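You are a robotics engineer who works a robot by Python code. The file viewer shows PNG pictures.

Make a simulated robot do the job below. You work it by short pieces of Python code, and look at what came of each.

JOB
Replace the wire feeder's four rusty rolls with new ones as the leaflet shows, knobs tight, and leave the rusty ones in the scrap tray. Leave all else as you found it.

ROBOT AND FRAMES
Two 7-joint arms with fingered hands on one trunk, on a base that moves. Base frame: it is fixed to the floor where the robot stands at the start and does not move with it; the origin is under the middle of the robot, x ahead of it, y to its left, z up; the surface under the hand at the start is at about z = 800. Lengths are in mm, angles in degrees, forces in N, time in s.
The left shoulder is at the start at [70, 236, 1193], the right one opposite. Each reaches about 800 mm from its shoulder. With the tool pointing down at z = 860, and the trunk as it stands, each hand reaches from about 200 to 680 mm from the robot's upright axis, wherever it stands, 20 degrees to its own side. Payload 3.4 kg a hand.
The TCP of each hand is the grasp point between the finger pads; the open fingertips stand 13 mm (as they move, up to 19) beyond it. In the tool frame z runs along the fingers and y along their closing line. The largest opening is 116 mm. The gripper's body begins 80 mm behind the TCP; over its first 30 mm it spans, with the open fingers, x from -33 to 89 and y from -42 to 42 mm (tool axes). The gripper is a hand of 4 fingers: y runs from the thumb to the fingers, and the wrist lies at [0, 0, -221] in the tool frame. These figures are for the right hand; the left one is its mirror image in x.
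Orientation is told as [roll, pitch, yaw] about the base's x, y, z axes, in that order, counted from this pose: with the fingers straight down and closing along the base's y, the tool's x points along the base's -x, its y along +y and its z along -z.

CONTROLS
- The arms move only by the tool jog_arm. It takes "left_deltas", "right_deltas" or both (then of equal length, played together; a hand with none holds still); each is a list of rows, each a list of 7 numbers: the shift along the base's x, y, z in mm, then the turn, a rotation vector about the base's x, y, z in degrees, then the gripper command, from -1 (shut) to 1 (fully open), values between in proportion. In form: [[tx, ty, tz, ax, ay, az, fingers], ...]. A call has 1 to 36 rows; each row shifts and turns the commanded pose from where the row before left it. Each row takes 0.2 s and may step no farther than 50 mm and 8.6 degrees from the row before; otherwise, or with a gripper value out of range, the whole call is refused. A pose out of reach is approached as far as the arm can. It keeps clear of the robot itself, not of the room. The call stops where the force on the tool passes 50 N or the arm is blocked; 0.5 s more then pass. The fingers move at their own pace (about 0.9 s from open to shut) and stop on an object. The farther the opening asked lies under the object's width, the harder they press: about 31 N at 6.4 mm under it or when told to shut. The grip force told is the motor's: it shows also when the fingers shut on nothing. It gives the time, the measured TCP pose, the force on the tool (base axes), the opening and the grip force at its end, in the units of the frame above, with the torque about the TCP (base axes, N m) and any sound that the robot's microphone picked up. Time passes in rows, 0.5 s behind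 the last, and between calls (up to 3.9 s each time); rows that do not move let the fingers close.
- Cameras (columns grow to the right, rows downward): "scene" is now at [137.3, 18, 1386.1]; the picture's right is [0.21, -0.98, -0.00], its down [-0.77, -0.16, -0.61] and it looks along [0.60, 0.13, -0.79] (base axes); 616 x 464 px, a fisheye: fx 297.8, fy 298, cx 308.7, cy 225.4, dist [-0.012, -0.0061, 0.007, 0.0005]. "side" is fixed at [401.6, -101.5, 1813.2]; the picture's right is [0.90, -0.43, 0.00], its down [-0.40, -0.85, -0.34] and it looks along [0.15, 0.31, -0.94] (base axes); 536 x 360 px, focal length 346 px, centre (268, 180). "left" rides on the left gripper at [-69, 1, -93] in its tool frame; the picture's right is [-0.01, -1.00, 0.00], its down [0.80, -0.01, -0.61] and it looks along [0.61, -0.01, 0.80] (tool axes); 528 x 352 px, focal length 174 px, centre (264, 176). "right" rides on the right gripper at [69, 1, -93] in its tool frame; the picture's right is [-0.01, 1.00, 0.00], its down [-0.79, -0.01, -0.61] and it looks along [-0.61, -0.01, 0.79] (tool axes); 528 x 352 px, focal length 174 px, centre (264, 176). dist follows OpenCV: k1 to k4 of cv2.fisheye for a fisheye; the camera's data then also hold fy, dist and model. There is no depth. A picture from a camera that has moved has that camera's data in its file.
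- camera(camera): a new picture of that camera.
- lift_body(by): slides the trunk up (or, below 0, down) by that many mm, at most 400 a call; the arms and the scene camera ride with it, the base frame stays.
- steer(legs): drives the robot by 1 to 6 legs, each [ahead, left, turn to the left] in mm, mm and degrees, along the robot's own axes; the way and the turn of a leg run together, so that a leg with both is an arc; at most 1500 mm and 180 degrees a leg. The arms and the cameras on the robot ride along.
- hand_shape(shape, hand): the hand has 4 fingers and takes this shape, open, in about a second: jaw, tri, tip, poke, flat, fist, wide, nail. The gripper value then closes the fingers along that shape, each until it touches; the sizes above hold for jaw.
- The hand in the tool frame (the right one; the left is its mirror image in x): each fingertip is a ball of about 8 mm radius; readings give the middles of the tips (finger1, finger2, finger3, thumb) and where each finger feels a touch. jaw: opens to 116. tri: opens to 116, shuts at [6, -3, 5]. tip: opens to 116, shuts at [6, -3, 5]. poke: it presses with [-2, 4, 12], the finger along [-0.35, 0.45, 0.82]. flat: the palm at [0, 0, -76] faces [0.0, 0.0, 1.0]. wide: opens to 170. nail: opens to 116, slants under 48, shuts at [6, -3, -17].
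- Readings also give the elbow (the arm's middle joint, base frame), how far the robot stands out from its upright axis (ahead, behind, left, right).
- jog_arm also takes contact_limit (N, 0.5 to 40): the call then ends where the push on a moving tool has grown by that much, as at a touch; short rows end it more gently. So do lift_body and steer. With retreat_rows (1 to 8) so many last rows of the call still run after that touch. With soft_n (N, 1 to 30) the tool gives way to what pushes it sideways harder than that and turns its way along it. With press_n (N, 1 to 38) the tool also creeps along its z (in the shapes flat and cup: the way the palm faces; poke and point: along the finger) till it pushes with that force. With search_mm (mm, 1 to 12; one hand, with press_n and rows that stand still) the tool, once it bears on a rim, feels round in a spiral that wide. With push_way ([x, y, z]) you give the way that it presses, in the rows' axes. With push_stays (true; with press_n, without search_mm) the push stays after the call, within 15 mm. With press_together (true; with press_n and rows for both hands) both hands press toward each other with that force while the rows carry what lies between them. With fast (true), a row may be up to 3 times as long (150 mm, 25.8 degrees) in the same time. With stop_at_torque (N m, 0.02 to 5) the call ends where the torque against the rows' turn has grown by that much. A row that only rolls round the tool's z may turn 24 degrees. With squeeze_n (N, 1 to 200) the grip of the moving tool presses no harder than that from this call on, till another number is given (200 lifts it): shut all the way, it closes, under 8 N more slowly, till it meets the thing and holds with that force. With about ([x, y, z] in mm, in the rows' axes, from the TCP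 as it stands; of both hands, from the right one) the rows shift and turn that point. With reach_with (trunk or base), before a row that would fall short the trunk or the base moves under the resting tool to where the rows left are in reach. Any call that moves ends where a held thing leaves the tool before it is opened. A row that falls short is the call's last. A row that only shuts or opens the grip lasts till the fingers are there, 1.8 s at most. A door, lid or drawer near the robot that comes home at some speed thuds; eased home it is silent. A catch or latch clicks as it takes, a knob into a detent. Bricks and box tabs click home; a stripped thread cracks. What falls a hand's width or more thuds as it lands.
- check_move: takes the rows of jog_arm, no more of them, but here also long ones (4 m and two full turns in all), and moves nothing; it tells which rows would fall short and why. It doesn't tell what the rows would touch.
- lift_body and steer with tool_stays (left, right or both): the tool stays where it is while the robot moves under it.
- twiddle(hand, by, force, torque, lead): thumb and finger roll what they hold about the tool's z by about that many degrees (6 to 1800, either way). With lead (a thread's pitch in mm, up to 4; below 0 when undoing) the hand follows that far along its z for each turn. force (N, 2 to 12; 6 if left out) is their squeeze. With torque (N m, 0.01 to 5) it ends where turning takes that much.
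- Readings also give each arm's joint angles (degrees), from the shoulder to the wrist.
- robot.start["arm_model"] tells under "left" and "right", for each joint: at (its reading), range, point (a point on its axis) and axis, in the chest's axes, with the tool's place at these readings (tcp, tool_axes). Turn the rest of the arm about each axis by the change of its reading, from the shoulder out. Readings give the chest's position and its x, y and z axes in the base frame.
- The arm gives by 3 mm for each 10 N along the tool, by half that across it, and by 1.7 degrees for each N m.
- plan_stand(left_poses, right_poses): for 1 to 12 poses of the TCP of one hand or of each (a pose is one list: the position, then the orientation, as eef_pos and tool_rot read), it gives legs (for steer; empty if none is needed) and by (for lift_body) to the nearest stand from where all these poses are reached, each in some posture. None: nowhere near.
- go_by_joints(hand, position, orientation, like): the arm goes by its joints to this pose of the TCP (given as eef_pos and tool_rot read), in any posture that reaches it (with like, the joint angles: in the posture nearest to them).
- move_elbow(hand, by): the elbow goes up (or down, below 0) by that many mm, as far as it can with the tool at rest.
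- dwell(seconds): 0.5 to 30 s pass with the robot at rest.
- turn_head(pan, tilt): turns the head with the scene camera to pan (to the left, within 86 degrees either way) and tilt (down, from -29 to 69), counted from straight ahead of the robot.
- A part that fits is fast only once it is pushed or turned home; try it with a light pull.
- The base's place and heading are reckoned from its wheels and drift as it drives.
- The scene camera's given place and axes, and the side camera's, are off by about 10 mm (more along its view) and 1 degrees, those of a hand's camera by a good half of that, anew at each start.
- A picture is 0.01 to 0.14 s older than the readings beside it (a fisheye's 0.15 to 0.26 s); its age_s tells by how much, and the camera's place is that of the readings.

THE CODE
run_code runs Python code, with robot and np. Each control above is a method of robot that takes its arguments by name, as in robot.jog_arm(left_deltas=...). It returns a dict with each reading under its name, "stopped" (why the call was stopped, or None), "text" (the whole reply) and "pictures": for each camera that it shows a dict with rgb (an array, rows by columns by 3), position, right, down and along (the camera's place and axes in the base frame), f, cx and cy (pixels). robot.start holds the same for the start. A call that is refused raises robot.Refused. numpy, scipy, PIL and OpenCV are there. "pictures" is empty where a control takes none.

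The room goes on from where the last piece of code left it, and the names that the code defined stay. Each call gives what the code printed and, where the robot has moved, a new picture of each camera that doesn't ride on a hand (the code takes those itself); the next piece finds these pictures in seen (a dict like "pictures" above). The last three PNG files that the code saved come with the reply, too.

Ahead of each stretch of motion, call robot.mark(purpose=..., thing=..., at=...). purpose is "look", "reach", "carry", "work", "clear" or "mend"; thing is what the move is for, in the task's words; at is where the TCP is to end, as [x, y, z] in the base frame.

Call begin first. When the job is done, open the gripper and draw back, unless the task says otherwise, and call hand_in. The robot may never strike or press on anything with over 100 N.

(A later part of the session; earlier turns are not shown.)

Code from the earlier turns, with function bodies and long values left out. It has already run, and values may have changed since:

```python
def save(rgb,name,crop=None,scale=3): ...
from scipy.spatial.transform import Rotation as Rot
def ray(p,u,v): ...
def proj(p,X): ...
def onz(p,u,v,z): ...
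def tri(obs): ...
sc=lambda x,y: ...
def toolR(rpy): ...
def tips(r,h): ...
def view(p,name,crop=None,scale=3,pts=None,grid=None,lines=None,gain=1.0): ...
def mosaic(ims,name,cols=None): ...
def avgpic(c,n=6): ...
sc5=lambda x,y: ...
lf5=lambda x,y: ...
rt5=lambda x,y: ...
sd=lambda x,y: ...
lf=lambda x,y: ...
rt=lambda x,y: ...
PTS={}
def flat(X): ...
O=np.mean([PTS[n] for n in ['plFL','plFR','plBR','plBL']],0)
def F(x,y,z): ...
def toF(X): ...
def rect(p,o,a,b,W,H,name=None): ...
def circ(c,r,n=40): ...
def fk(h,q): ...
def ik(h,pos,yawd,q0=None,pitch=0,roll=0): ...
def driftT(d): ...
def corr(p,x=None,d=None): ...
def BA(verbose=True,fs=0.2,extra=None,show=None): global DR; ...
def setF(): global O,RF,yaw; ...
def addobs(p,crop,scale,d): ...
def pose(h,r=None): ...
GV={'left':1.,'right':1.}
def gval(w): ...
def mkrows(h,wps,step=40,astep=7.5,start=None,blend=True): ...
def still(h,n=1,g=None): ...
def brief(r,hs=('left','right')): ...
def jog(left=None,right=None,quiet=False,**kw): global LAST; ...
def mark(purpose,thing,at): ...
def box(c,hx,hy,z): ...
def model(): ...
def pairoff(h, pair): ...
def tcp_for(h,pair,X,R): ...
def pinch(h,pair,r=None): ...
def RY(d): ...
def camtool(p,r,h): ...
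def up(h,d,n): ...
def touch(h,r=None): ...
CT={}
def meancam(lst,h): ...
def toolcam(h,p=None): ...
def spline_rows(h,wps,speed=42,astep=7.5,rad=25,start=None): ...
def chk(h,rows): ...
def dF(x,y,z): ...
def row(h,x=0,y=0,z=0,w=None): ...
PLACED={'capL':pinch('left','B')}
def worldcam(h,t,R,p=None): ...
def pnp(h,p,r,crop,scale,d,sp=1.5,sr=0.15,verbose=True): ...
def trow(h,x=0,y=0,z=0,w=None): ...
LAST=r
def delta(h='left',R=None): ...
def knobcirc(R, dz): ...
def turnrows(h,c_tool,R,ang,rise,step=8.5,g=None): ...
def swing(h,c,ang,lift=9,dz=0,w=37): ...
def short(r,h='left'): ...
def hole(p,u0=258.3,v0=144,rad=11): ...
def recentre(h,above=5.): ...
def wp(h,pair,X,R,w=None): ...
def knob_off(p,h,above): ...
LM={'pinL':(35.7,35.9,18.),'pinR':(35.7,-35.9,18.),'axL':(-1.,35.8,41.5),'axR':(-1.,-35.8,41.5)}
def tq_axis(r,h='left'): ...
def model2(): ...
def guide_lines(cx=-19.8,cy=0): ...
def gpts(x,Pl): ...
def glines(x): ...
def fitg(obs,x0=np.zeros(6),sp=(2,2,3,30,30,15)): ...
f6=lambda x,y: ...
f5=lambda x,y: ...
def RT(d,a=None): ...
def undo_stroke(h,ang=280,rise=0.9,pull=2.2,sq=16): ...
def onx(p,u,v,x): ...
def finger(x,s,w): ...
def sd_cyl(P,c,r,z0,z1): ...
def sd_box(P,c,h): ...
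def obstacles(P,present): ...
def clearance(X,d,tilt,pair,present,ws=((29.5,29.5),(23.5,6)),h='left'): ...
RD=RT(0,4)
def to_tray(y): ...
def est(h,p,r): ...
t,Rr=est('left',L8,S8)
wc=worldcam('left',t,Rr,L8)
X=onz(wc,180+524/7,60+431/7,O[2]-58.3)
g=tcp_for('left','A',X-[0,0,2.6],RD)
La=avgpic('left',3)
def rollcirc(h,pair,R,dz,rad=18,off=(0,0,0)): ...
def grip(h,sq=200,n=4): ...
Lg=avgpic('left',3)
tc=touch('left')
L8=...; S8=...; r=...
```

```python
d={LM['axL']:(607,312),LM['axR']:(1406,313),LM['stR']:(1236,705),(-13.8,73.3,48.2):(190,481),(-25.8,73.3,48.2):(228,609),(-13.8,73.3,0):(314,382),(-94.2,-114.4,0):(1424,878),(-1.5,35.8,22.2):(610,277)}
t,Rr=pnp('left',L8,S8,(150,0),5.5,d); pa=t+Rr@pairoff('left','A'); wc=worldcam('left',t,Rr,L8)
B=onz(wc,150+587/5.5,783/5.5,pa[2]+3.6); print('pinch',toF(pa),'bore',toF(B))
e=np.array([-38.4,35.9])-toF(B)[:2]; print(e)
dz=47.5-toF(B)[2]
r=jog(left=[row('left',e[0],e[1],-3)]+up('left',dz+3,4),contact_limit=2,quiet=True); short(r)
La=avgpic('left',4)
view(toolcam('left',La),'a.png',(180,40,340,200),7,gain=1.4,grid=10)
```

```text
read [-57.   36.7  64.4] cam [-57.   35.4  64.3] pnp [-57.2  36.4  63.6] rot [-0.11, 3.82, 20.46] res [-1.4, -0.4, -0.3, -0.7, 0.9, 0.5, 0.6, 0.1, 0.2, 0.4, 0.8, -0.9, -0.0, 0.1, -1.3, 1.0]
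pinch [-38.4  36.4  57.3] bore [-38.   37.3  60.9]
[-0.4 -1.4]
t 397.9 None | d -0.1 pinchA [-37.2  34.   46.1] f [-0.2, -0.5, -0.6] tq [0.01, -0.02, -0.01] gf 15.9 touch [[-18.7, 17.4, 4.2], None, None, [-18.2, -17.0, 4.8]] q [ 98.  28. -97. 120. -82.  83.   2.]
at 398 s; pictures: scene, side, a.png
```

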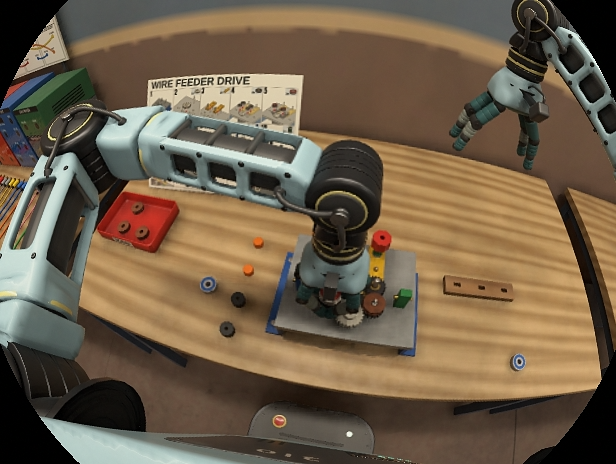

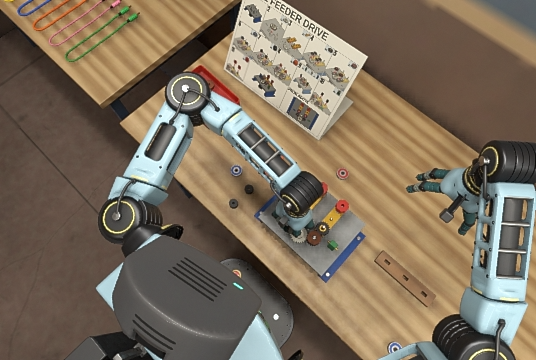

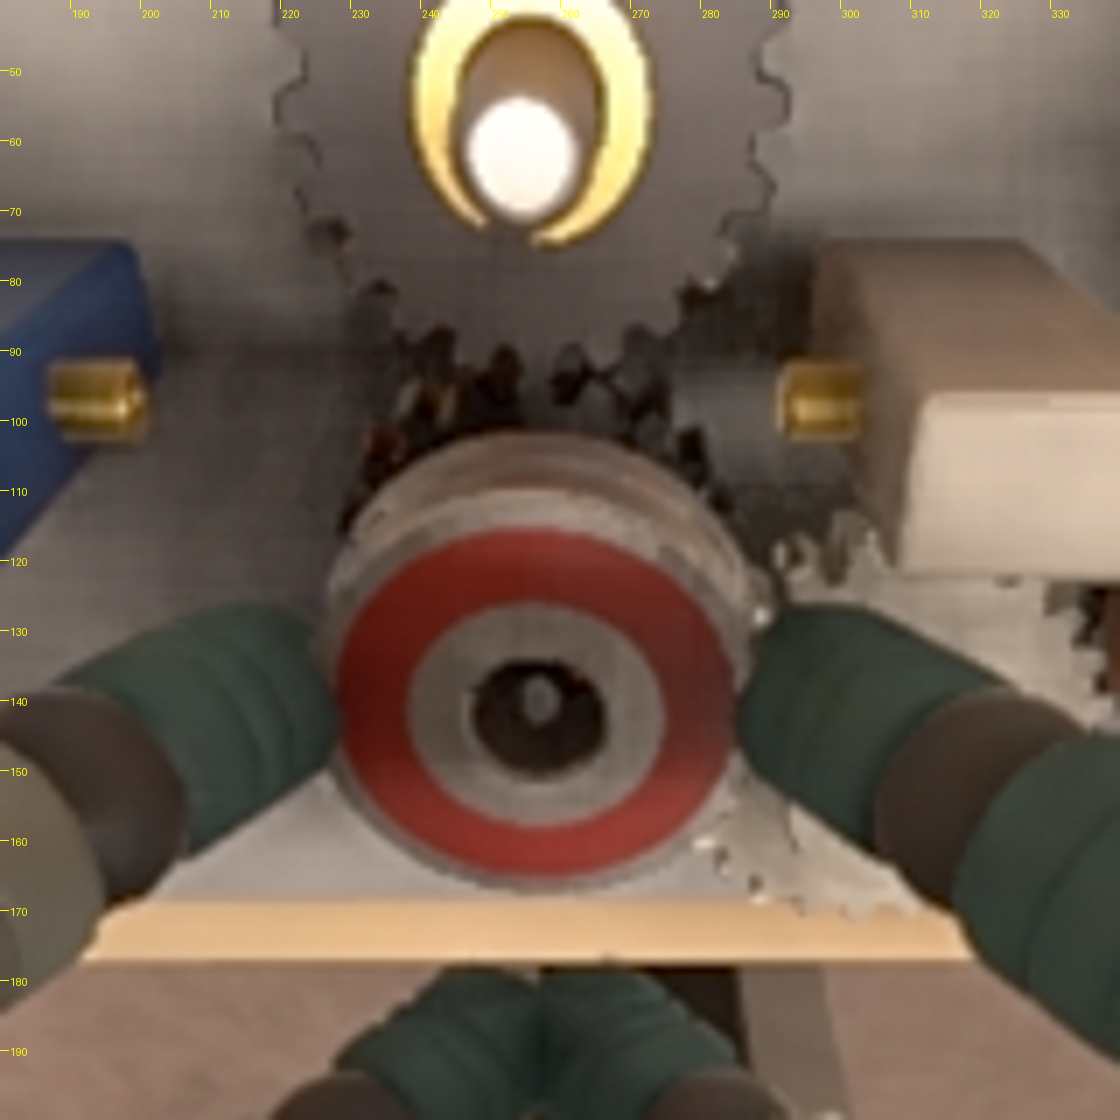

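```python
r=jog(left=up('left',-17,9),contact_limit=4,quiet=True); short(r)
La=avgpic('left',4)
view(corr(La),'a.png',(160,50,360,220),6,gain=1.4,lines=[circ(F(-38.4,35.9,34.3),18)])
```

```text
t 400.4 stopped in row 9 (left hand): the force on the tool changed by as much as was asked; the commanded pose now lies on the row's line, as far along as the tool got | d 0.0 pinchA [-36.5  34.9  32.1] f [-1.6, 0.1, 0.1] tq [0.05, 0.01, 0.03] gf 16.3 touch [[-18.7, 17.9, 4.3], None, None, [-18.8, -17.8, 3.5]] q [  99.   27. -100.  120.  -82.   81.    2.]
at 400 s; pictures: scene, side, a.png
```

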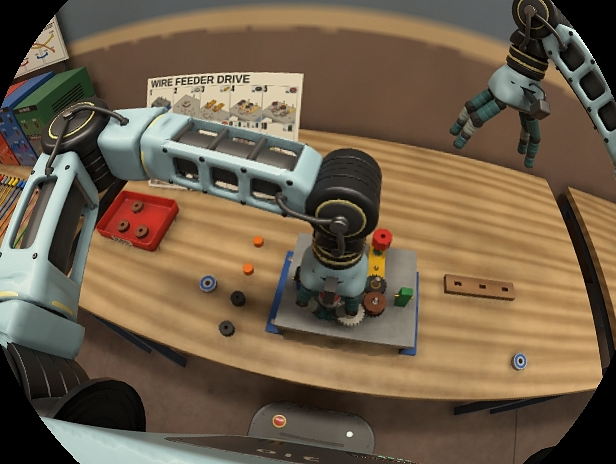

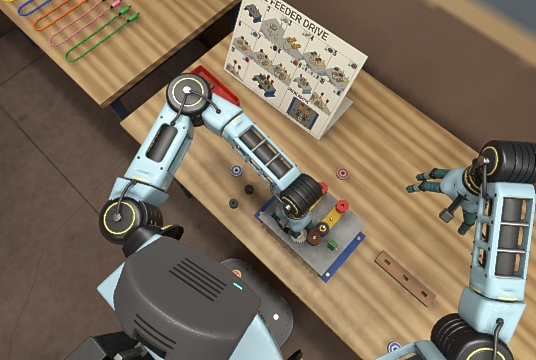

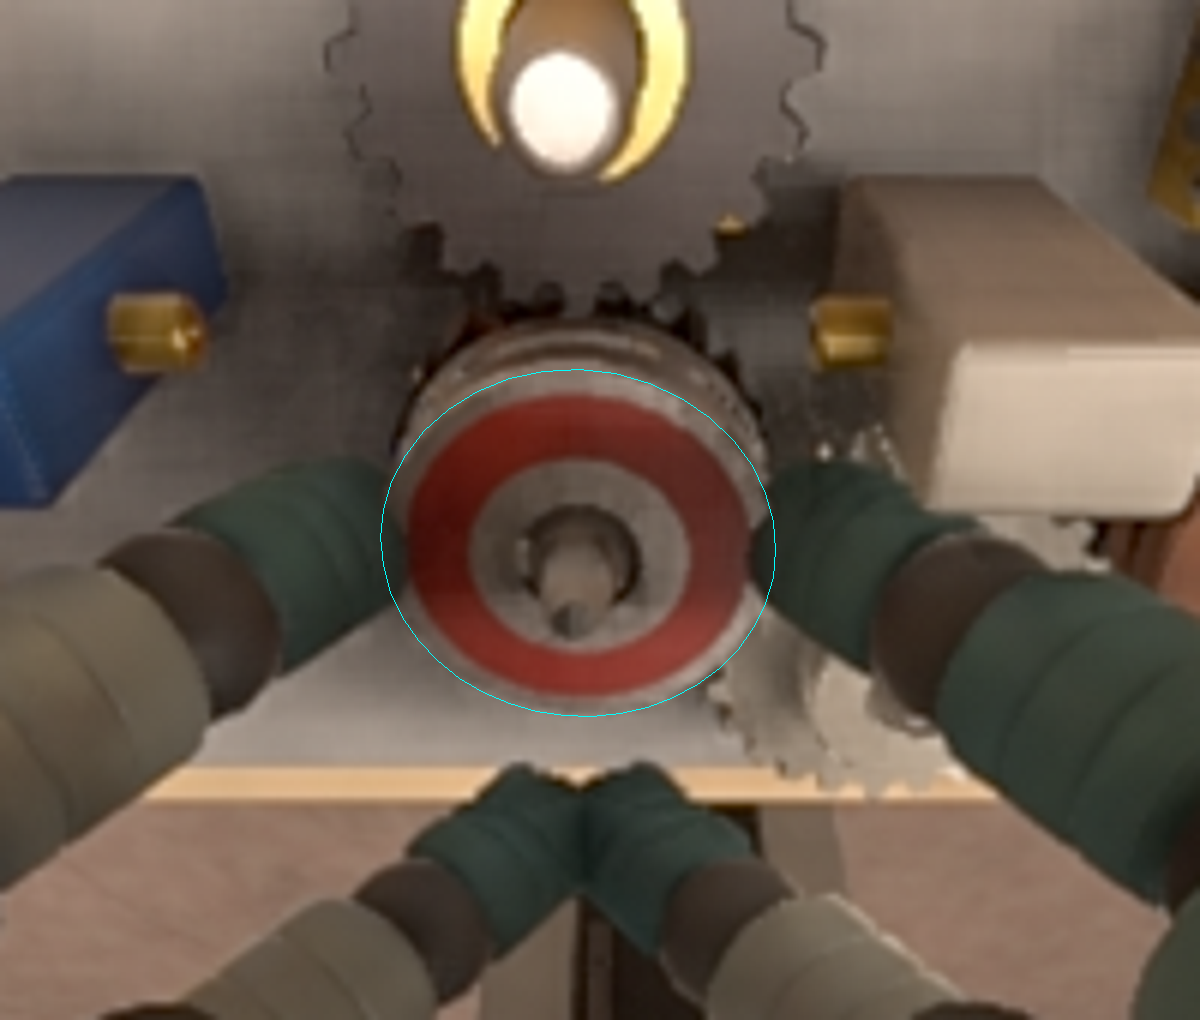

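```python
print(pose('left'), toF(pinch('left','A')))
```

```text
(array([544.3,  56. , 906.7]), array([[-0.9, -0.3, -0.1],
       [-0.3,  0.9, -0. ],
       [ 0.1,  0. , -1. ]])) [-36.5  34.9  32.1]
at 400 s; pictures: none, as the robot has not moved
```

```python
print(PTS.keys()); print(LM); print({k:toF(v) for k,v in PLACED.items()}); print(GV)
```

```text
dict_keys(['bkL', 'bkR', 'orL', 'orR', 'rdL', 'rdR', 'gear', 'white', 'plFL', 'plFR', 'plBR', 'plBL', 'boltFL', 'boltBL', 'boltFR', 'boltBR', 'slot1', 'slot2', 'slot3', 'redB', 'blueL', 'redL', 'blueR', 'leafBR', 'pinL', 'pinR'])
{'pinL': (35.7, 35.9, 18.0), 'pinR': (35.7, -35.9, 18.0), 'axL': (-1.5, 35.8, 41.5), 'axR': (-1.5, -35.8, 41.5), 'stL': (-38.4, 36, 43.8), 'stR': (-38.5, -35.8, 43.8)}
{'capL': array([ 98.1, 205.5, -60.4]), 'capR': array([ 29.3, 205.8, -59.7]), 'knobL': array([-45.9, 202.3, -54.2]), 'knobR': array([-108.5,  205.1,  -56. ])}
{'left': -1.0, 'right': 1.0}
at 400 s; pictures: none, as the robot has not moved
```

```python
ps=avgpic('side',4); pc=avgpic('scene',4); pl=avgpic('left',4)
view(ps,'a.png',scale=2.2); view(pc,'b.png',scale=2); view(pl,'c.png',scale=2)
print(LAST['text'])
```

```text
clock: 400.4
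left_eef_pos: [544.3, 56.0, 906.7]
left_tool_rot: [0.0, 3.7, 20.4]
left_force: [-1.6, 0.1, 0.1]
left_torque: [0.05, 0.01, 0.03]
left_opening: 19.6
left_gripper_force: 16.3
left_shape: tip
left_fingertips: [[-19.7, 23.3, 3.9], [19.1, 5.7, 3.8], [19.1, -4.5, 5.1], [-19.4, -21.7, 3.6]]
left_touch: [[-18.7, 17.9, 4.3], -, -, [-18.8, -17.8, 3.5]]
left_joint angles: [98.8, 27.3, -99.6, 119.9, -82.3, 81.3, 1.5]
left_elbow: [434.6, 336.0, 1173.6]
right_eef_pos: [824.9, -80.4, 1098.9]
right_tool_rot: [0.0, 0.1, 19.9]
right_force: [-0.4, 0.2, 0.2]
right_torque: [0.0, -0.03, -0.01]
right_opening: 116.0
right_gripper_force: 0.0
right_shape: jaw
right_fingertips: [[19.0, 65.6, 5.0], [-18.9, 65.9, 5.9], [-19.3, -65.8, 5.4], [18.9, -66.6, 5.2]]
right_joint angles: [101.0, 28.6, -72.5, 67.2, -89.7, 114.6, 130.1]
right_elbow: [659.5, -306.0, 1196.2]
left joints allow a turn about the tool's z of: [170.0, -170.0]
trunk travel left (down, up): [-645.0, 295.0]
robot x, y, heading: [244.6, -92.0, 20.0]
stands out: [600.0, 263.0, 397.0, 417.0]
chest position: [245.8, -90.4, 1139.0]
chest axes: [[0.9398, 0.3418, -0.0029], [-0.3418, 0.9398, 0.0001], [0.0028, 0.0009, 1.0]]
head pan, tilt: [12.0, 51.9]
stopped in row 9 (left hand): the force on the tool changed by as much as was asked; the commanded pose now lies on the row's line, as far along as the tool got
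at 400 s; pictures: a.png, b.png, c.png
```

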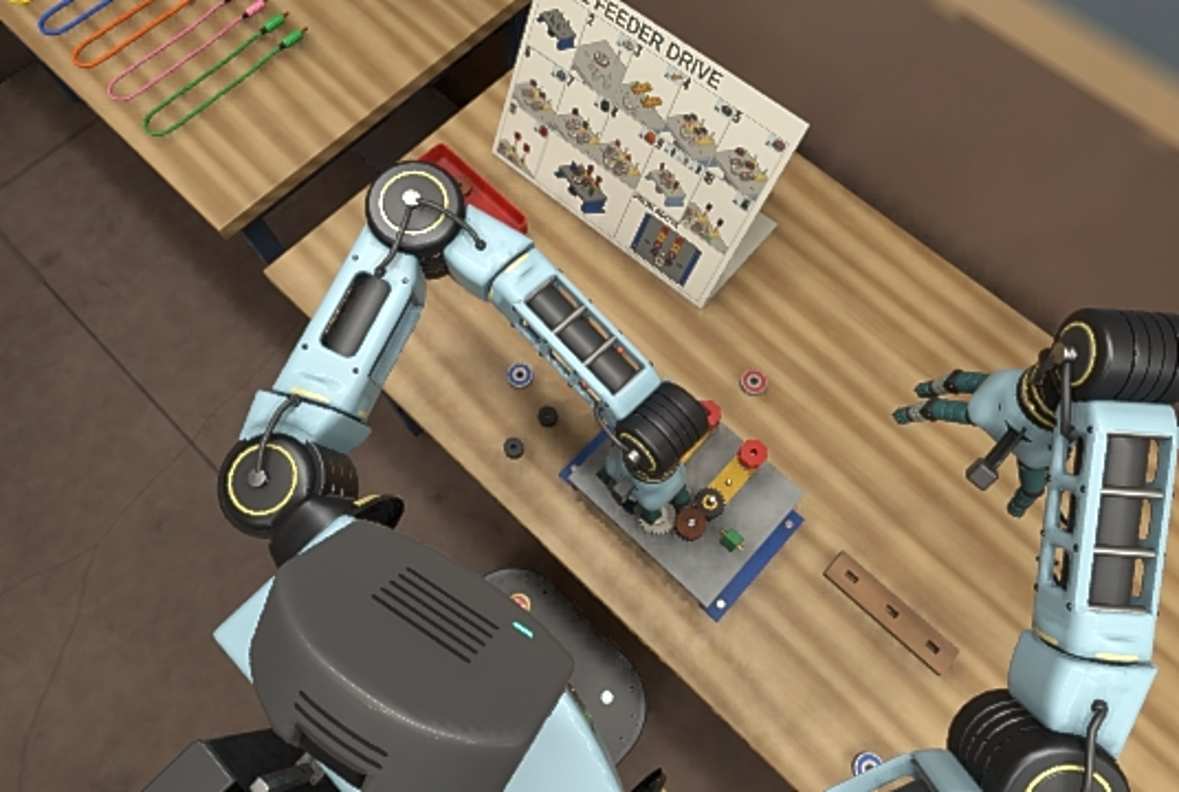

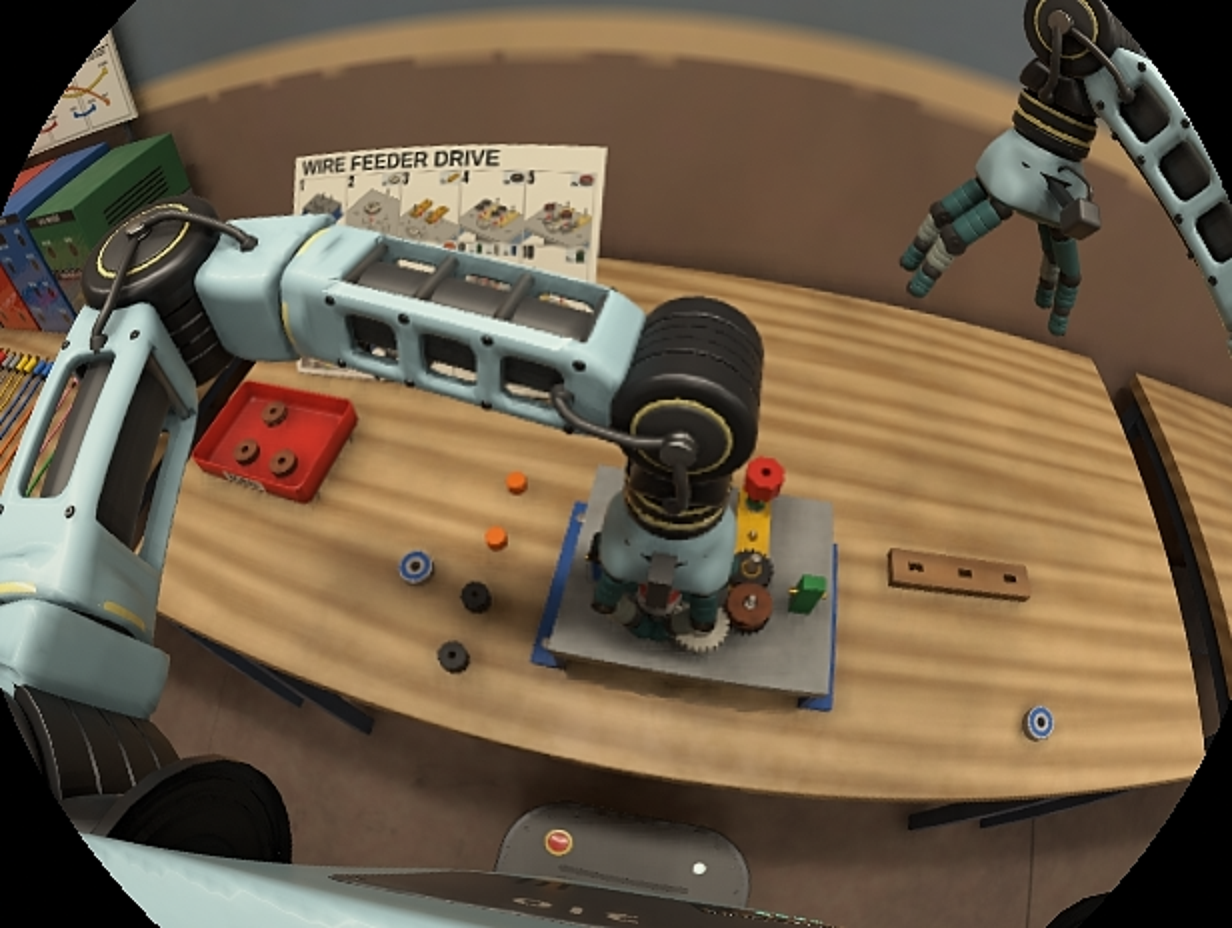

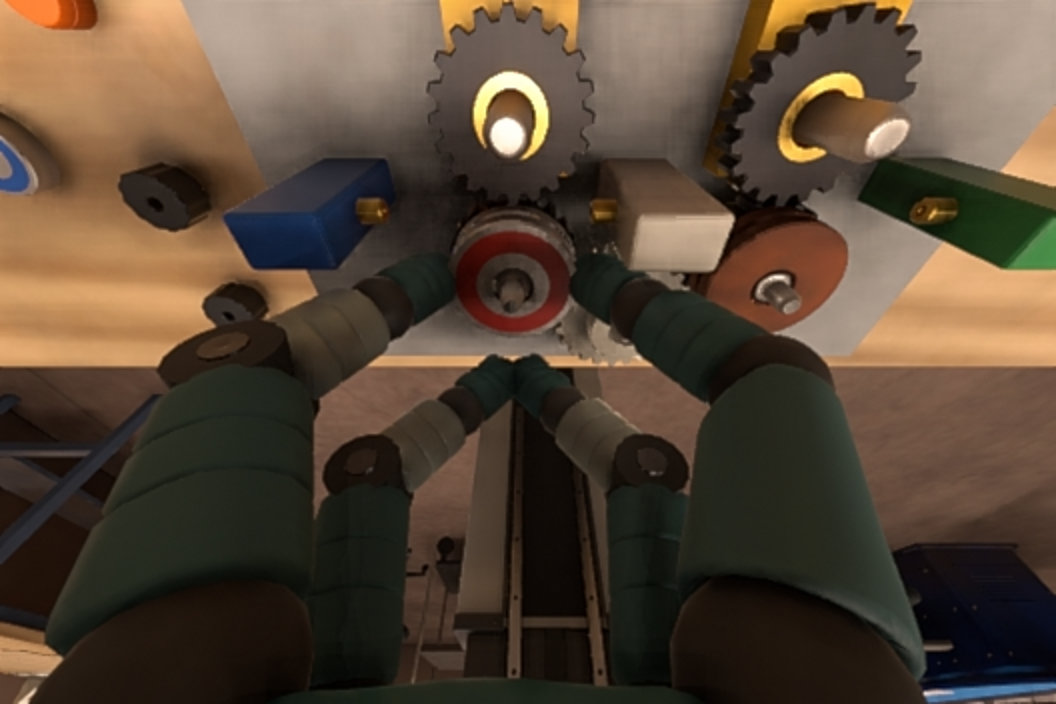

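```python
h='left'
pa=pinch(h,'A')
mark('clear','new red roll',tcp_for(h,'A',pa+[0,0,36],RD))
r=jog(left=[row(h,w=41)],quiet=True); short(r); print(r['left_opening'],r['left_fingertips'])
mark('reach','rusty roll',tcp_for(h,'A',F(-38.5,-35.8,31.8),RD))
rows=spline_rows(h,[wp(h,'A',pa*[1,1,0]+[0,0,O[2]+70],RD,41),wp(h,'A',F(-38.5,-35.8,70),RD,41),wp(h,'A',F(-38.5,-35.8,57),RD,41)],speed=22,rad=8)
print(np.round(rows,1))
r=jog(left=rows+up(h,-4,2),quiet=True); short(r)
p=avgpic('left',4); t,R=est(h,p,r); wc=worldcam(h,t,R,p)
view(wc,'a.png',crop=(120,0,400,220),scale=4,lines=model2(),grid=20)
```

```text
t 401.9 None | d -0.1 pinchA [-35.9  33.   31.7] f [-0.77, -0.01, 0.27] tq [-0.05, -0.01, -0.06] gf 5.4 touch [None, None, [12.4, -30.1, 7.6], [-20.8, -33.1, 12.8]] q [  99.   28. -100.  120.  -82.   81.    1.] 
42.4 [[-19.5, 28.2, 4.2], [19.3, 28.2, 5.5], [18.6, -28.3, 3.7], [-19.9, -30.3, 3.6]]
[[ -0.1   0.2  10.1  -0.    0.1   0.   -0.3]
 [ -0.1   0.4  20.3  -0.    0.2   0.   -0.3]
 [  3.8 -11.3   9.1  -0.    0.1   0.   -0.3]
 [  6.5 -19.1   0.    0.    0.    0.   -0.3]
 [  6.8 -20.1   0.    0.    0.    0.   -0.3]
 [  5.2 -15.4  -3.9   0.    0.    0.   -0.3]
 [  0.3  -0.8  -9.1   0.    0.    0.   -0.3]]
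t 402.6 stopped in row 2 (left hand): the held thing left the tool; the commanded pose is now the measured one | d -0.1 pinchA [-37.2  35.1  31. ] f [-0.7, 0.2, 1.6] tq [-0.05, -0.02, 0.0] gf 0.1 touch [None, None, [11.8, -30.6, 7.5], [-20.3, -31.4, 13.9]] q [  99.   28. -100.  120.  -82.   81.    1.]
at 403 s; pictures: scene, side, a.png
```

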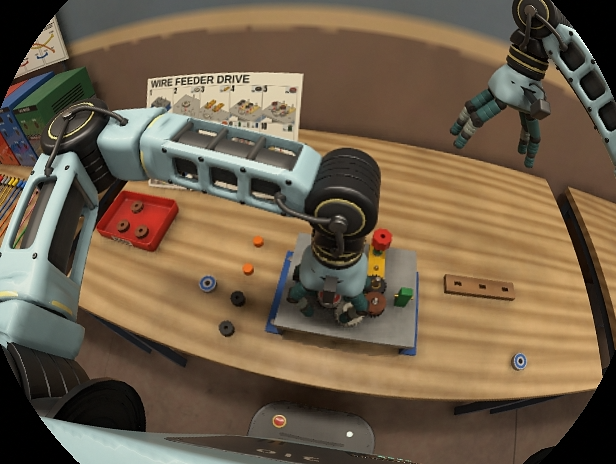

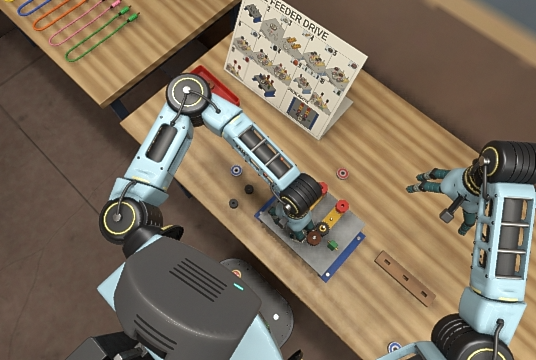

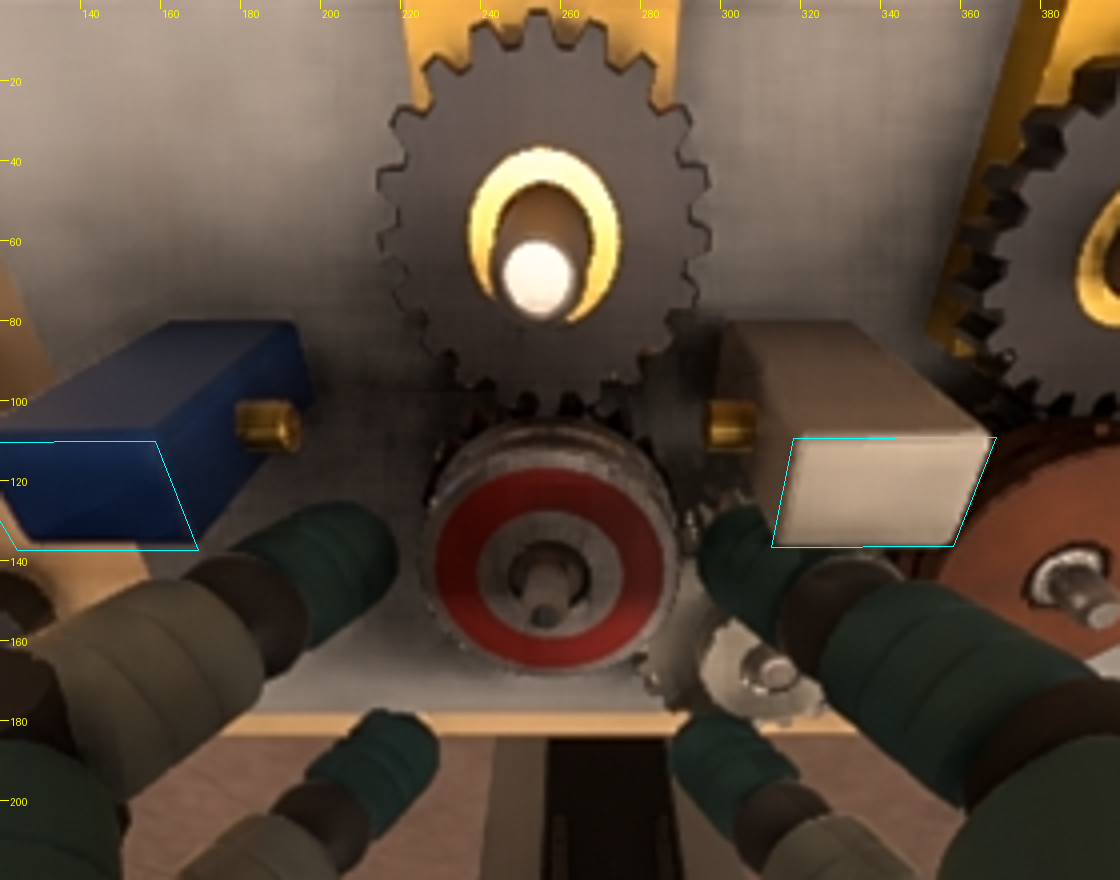

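```python
h='left'
pa=pinch(h,'A')
mark('clear','new red roll',tcp_for(h,'A',pa+[0,0,36],RD))
r=jog(left=up(h,14,2),quiet=True); short(r)
assert r['stopped'] is None
mark('reach','rusty roll',tcp_for(h,'A',F(-38.5,-35.8,31.8),RD))
rows=spline_rows(h,[wp(h,'A',pa*[1,1,0]+[0,0,O[2]+70],RD,41),wp(h,'A',F(-38.5,-35.8,70),RD,41),wp(h,'A',F(-38.5,-35.8,57),RD,41)],speed=22,rad=8)
r=jog(left=rows+up(h,-4,2),quiet=True); short(r)
p=avgpic('left',4); t,R=est(h,p,r); wc=worldcam(h,t,R,p)
view(wc,'a.png',crop=(120,0,400,220),scale=4,lines=model2(),grid=20)
```

```text
t 403.5 None | d -0.1 pinchA [-37.5  33.1  43.4] f [0.1, -0.3, 0.4] tq [-0.04, 0.01, -0.02] gf 0.2 touch None q [100.  28. -98. 120. -81.  82.   1.] 
t 405.7 None | d -0.1 pinchA [-39.1 -36.2  55.5] f [0.6, 0.0, 0.1] tq [0.0, 0.01, -0.03] gf 0.1 touch None q [100.  13. -96. 108. -78.  84.   5.]
at 406 s; pictures: scene, side, a.png
```

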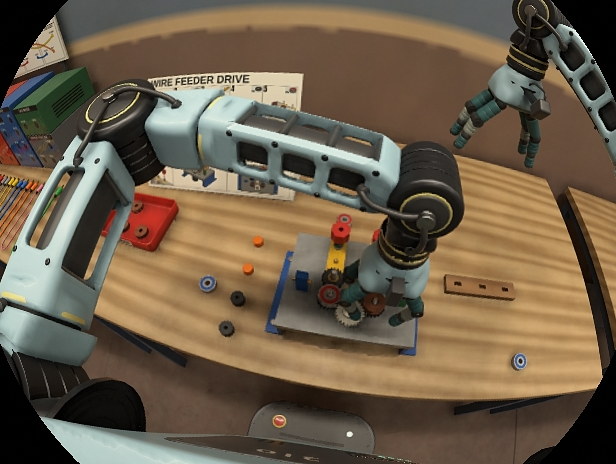

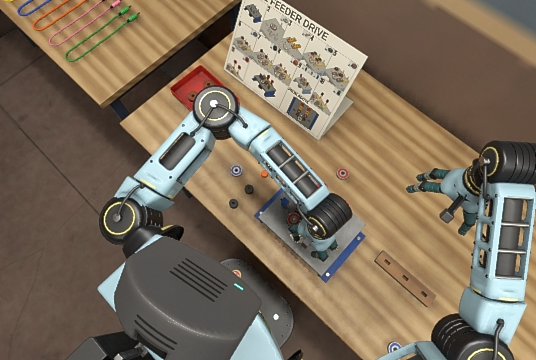

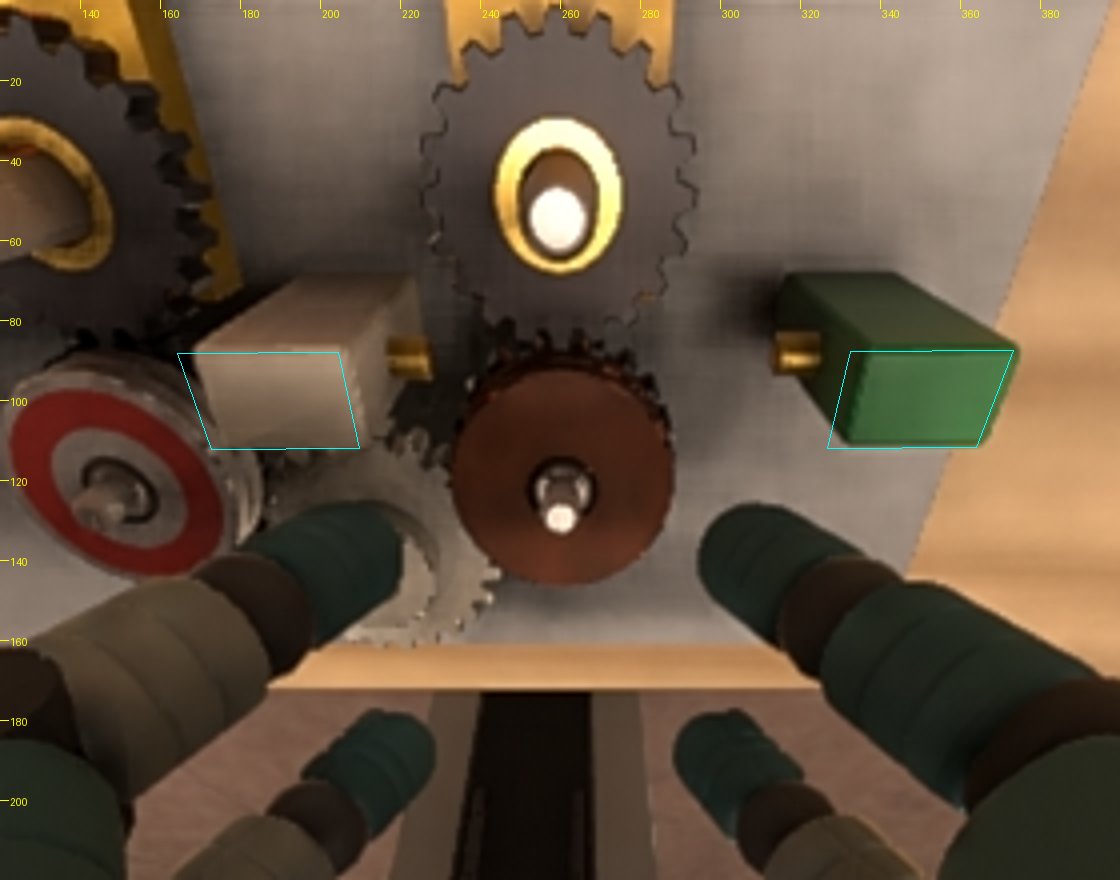

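```python
t,R=pnp(h,p,r,(120,0),4,{'axR':(557,217),'stR':(560,517),(-13.8,-9.8,48.2):(346,346),(-25.8,-9.8,48.2):(365,443),(-13.8,-73.3,48.2):(853,347),(-25.8,-73.3,48.2):(838,443),'stL':(95,512),(-1.5,-35.8,22.2):(559,195)})
pa=t+R@pairoff(h,'A'); print(toF(pa))
```

```text
Traceback (most recent call last):
  File "code87", line 1, in <module>
    t,R=pnp(h,p,r,(120,0),4,{'axR':(557,217),'stR':(560,517),(-13.8,-9.8,48.2):(346,346),(-25.8,-9.8,48.2):(365,443),(-13.8,-73.3,48.2):(853,347),(-25.8,-73.3,48.2):(838,443),'stL':(95,512),(-1.5,-35.8,22.2):(559,195)})
        ~~~^^^^^^^^^^^^^^^^^^^^^^^^^^^^^^^^^^^^^^^^^^^^^^^^^^^^^^^^^^^^^^^^^^^^^^^^^^^^^^^^^^^^^^^^^^^^^^^^^^^^^^^^^^^^^^^^^^^^^^^^^^^^^^^^^^^^^^^^^^^^^^^^^^^^^^^^^^^^^^^^^^^^^^^^^^^^^^^^^^^^^^^^^^^^^^^^^^^^^^^^^^^^^^^^
  File "code32", line 10, in pnp
    X=np.array([PTS[n] if isinstance(n,str) else F(*n) for n in d]); uv=np.array([[crop[0]+x/scale,crop[1]+y/scale] for x,y in d.values()])
                ~~~^^^
KeyError: 'axR'
at 406 s; pictures: none, as the robot has not moved
```

```python
for k,v in LM.items(): PTS[k]=F(*v)
t,R=pnp(h,p,r,(120,0),4,{'axR':(557,217),'stR':(560,517),(-13.8,-9.8,48.2):(346,346),(-25.8,-9.8,48.2):(365,443),(-13.8,-73.3,48.2):(853,347),(-25.8,-73.3,48.2):(838,443),'stL':(95,512),(-1.5,-35.8,22.2):(559,195)})
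pa=t+R@pairoff(h,'A'); print(toF(pa))
```

```text
read [-57.4 -36.2  61.5] cam [-57.9 -36.2  60.3] pnp [-58.1 -35.2  62. ] rot [0.21, 3.96, 20.38] res [-0.4, 0.3, 0.1, -0.6, 0.2, 0.0, 0.3, -0.1, 1.6, -0.4, -0.6, -0.2, -1.3, 0.5, 0.0, 0.9]
[-39.3 -35.2  55.7]
at 406 s; pictures: none, as the robot has not moved
```

```python
d=F(-38.3,-35.8,31.8)-pa
rows=[[float(d[0]),float(d[1]),-4.,0,0,0,GV[h]]]+up(h,d[2]+4,5)
r=jog(left=rows,contact_limit=5,quiet=True); short(r)
if r['stopped'] is None:
    r=grip(h,16); short(r); print(r['left_fingertips'],r['left_opening'])
p=avgpic('left',3); t,R=est(h,p,r); wc=worldcam(h,t,R,p)
view(wc,'a.png',crop=(120,0,400,220),scale=4,lines=model2(),grid=20)
```

```text
t 407.3 None | d -0.1 pinchA [-38.3 -36.4  30.2] f [0.6, 0.0, 1.9] tq [0.05, -0.04, 0.03] gf 0.0 touch [[-20.5, 32.1, 14.0], None, None, None] q [ 98.  12. -98. 108. -81.  82.   5.] 
t 412.9 None | d -0.1 pinchA [-38.6 -39.4  31. ] f [0.47, -0.32, 1.13] tq [0.01, -0.03, -0.03] gf 6.8 touch [[-18.4, 18.5, 6.4], None, None, [-19.0, -20.0, 4.9]] q [ 98.  12. -98. 108. -81.  82.   5.] 
[[-18.4, 22.0, 4.2], [18.8, 6.9, 4.0], [19.5, -3.1, 3.4], [-18.4, -25.5, 4.5]] 21.9
at 413 s; pictures: scene, side, a.png
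```

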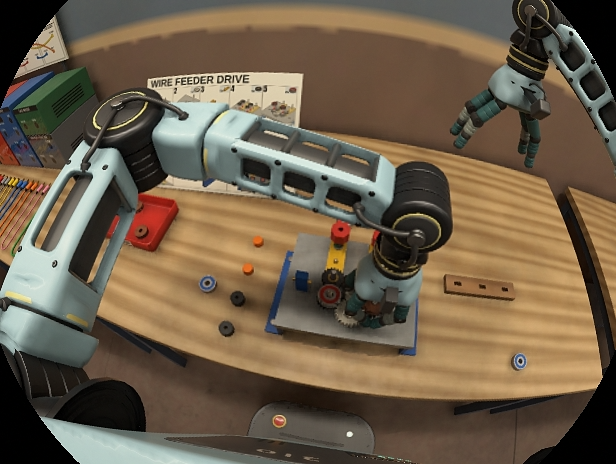

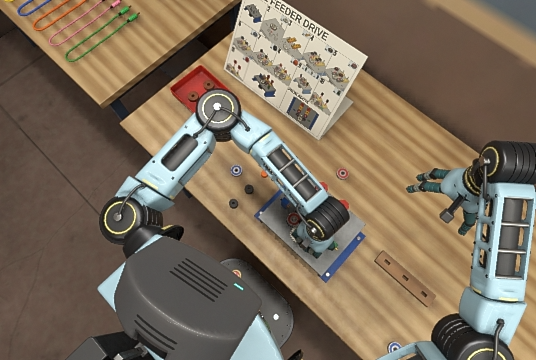

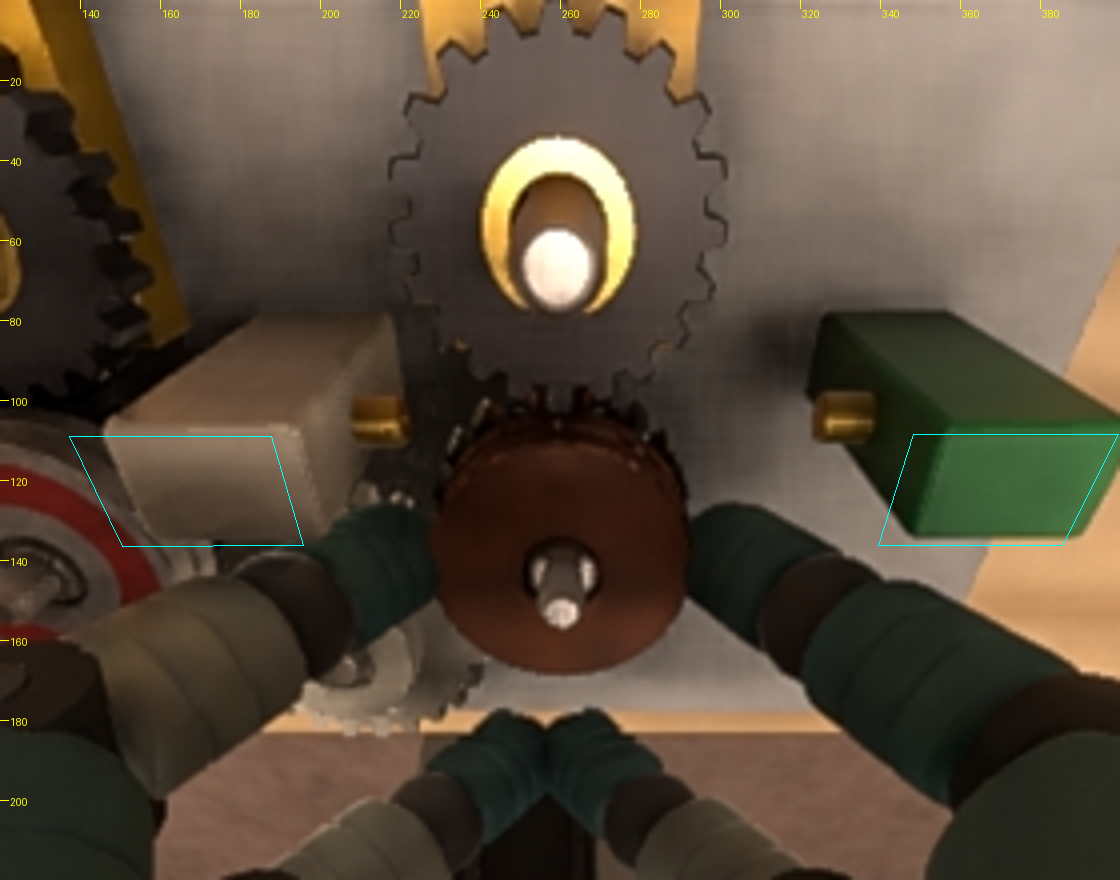

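```python
mark('work','rusty roll',pose(h)[0]+[0,0,26])
r=jog(left=up(h,26,6),contact_limit=8,quiet=True); short(r)
p=avgpic('left',3); t,R=est(h,p,r); wc=worldcam(h,t,R,p)
view(wc,'a.png',crop=(120,0,400,220),scale=4,lines=model2(),grid=20)
```

```text
t 414.8 None | d 0.0 pinchA [-38.6 -38.3  56.4] f [-0.6, 0.1, -0.3] tq [0.0, 0.02, 0.0] gf 16.0 touch [[-17.5, 17.3, 5.2], None, None, [-18.1, -19.1, 3.0]] q [100.  13. -95. 108. -78.  84.   4.]
at 415 s; pictures: scene, side, a.png
```

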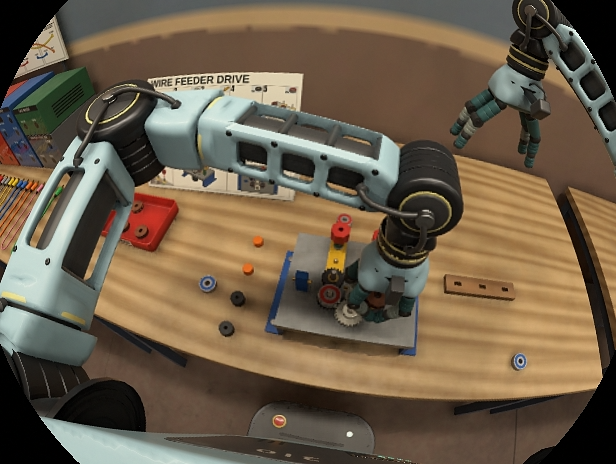

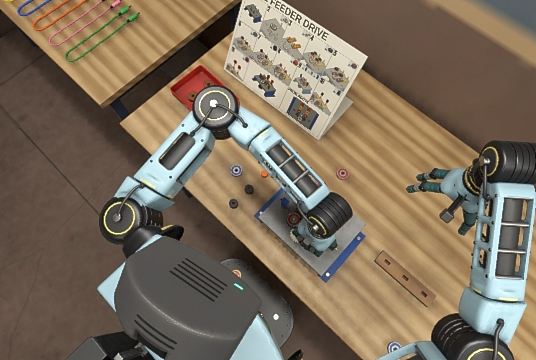

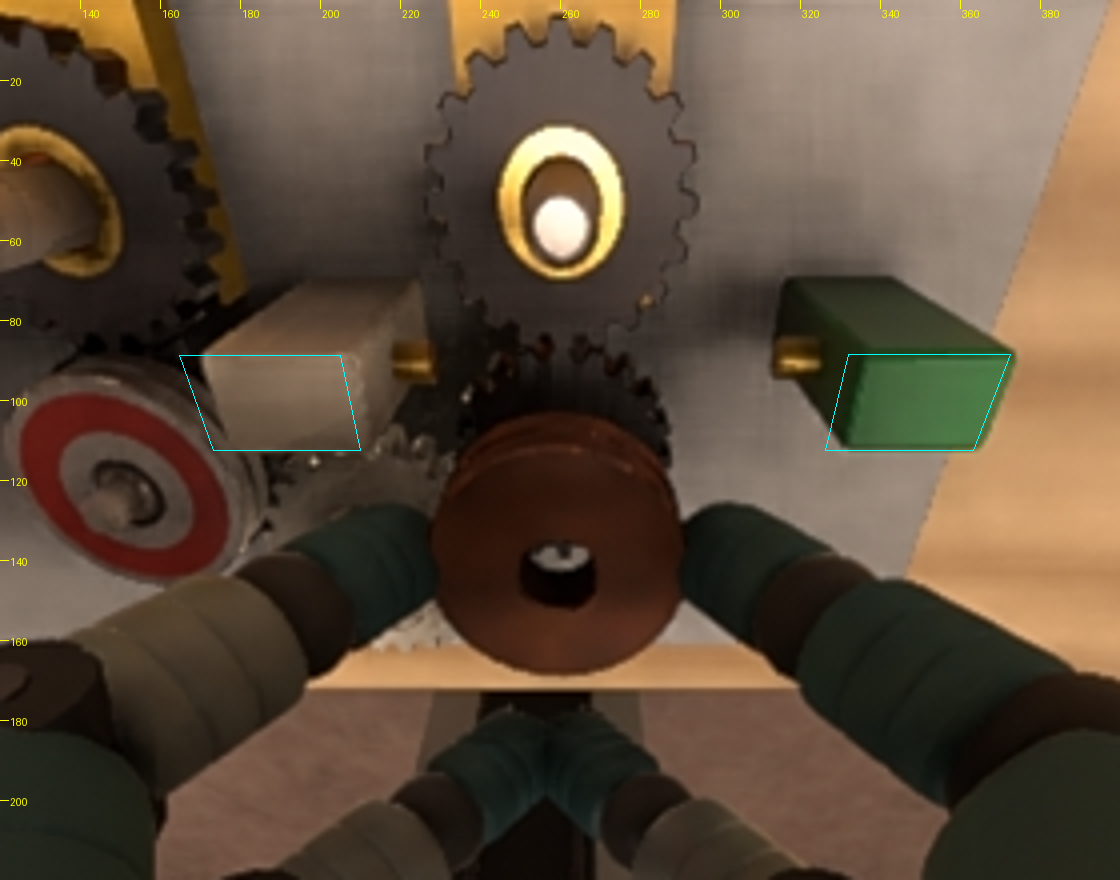

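```python
r=to_tray(503)
p=avgpic('left',3); view(p,'a.png',scale=2)
```

```text
18 rows: every row is in reach
t 421.6 stopped in row 5 (left hand): the force on the tool changed by as much as was asked; the commanded pose now lies on the row's line, as far along as the tool got | d 0.3 pinchA [122.7 504.  -55.1] f [-0.2, 0.2, -0.5] tq [-0.02, 0.02, 0.03] gf 15.8 touch [[-17.3, 16.2, 3.7], None, None, [-16.7, -20.5, 4.3]] q [  85.   58. -103.   54.  -83.   85.  -94.]
at 422 s; pictures: scene, side, a.png
```

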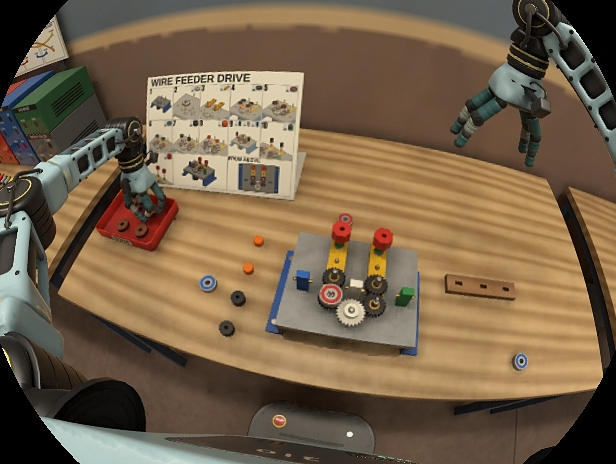

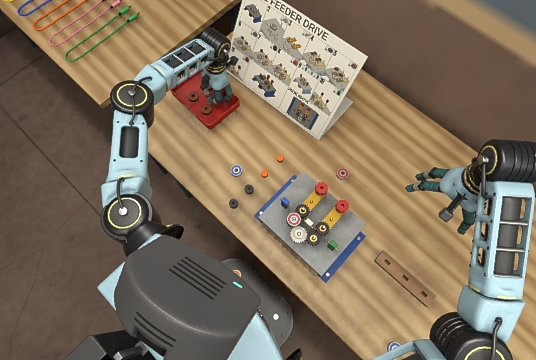

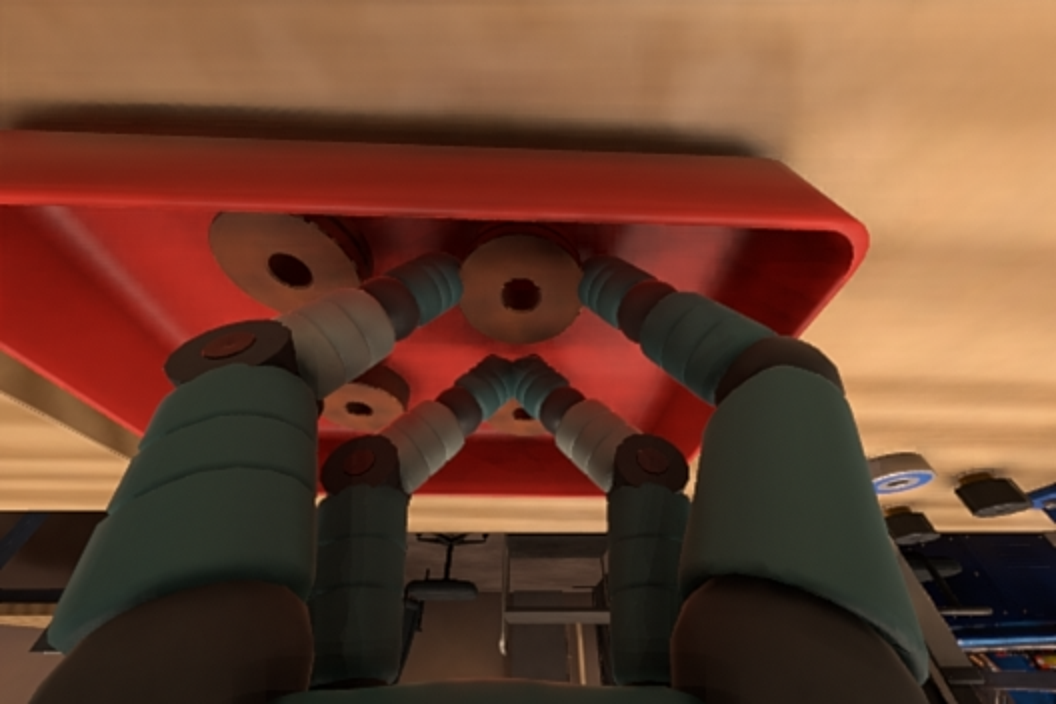

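```python
print({k:toF(PTS[k]).tolist() for k in ['plFL','plBL','plBR','redB','blueL','blueR','leafBR','boltBL']})
pa=pinch(h,'A'); tg=F(193.3,32.7,-60.5)
wps=[wp(h,'A',pa*[1,1,0]+[0,0,O[2]+15],None or pose(h)[1],46),wp(h,'A',F(140,200,20),RD,48),wp(h,'A',F(193.3,45,15),RD,48),wp(h,'A',tg+[0,0,36],RD,48)]
rows=spline_rows(h,wps,rad=25)
print(robot.check_move(left_deltas=rows+up(h,-38,3))['text'])
```

```text
{'plFL': [-93.77856924725725, 114.37012474246875, -0.15643096150108704], 'plBL': [93.8603935138063, 114.23362926345332, 0.08926874814164876], 'plBR': [94.51242388402794, -114.16620487802123, -0.2533813364711932], 'redB': [193.34745813923885, 32.66652319314384, -58.08588637823175], 'blueL': [-24.065328779202744, 277.14440188413295, -58.26628611534568], 'blueR': [-93.44693373291015, -376.24918473670647, -58.53212111311552], 'leafBR': [229.9443204236725, 159.55060836625825, -63.71949315559641], 'boltBL': [69.82353064126451, 127.88201657075116, -60.1532453544271]}
every row is in reach
left fingertips at the last pose, as now bent (base frame): [[772.0, 161.0, 807.0], [741.0, 135.0, 810.0], [745.0, 125.0, 810.0], [787.0, 118.0, 807.0]]
at 422 s; pictures: scene, side
```

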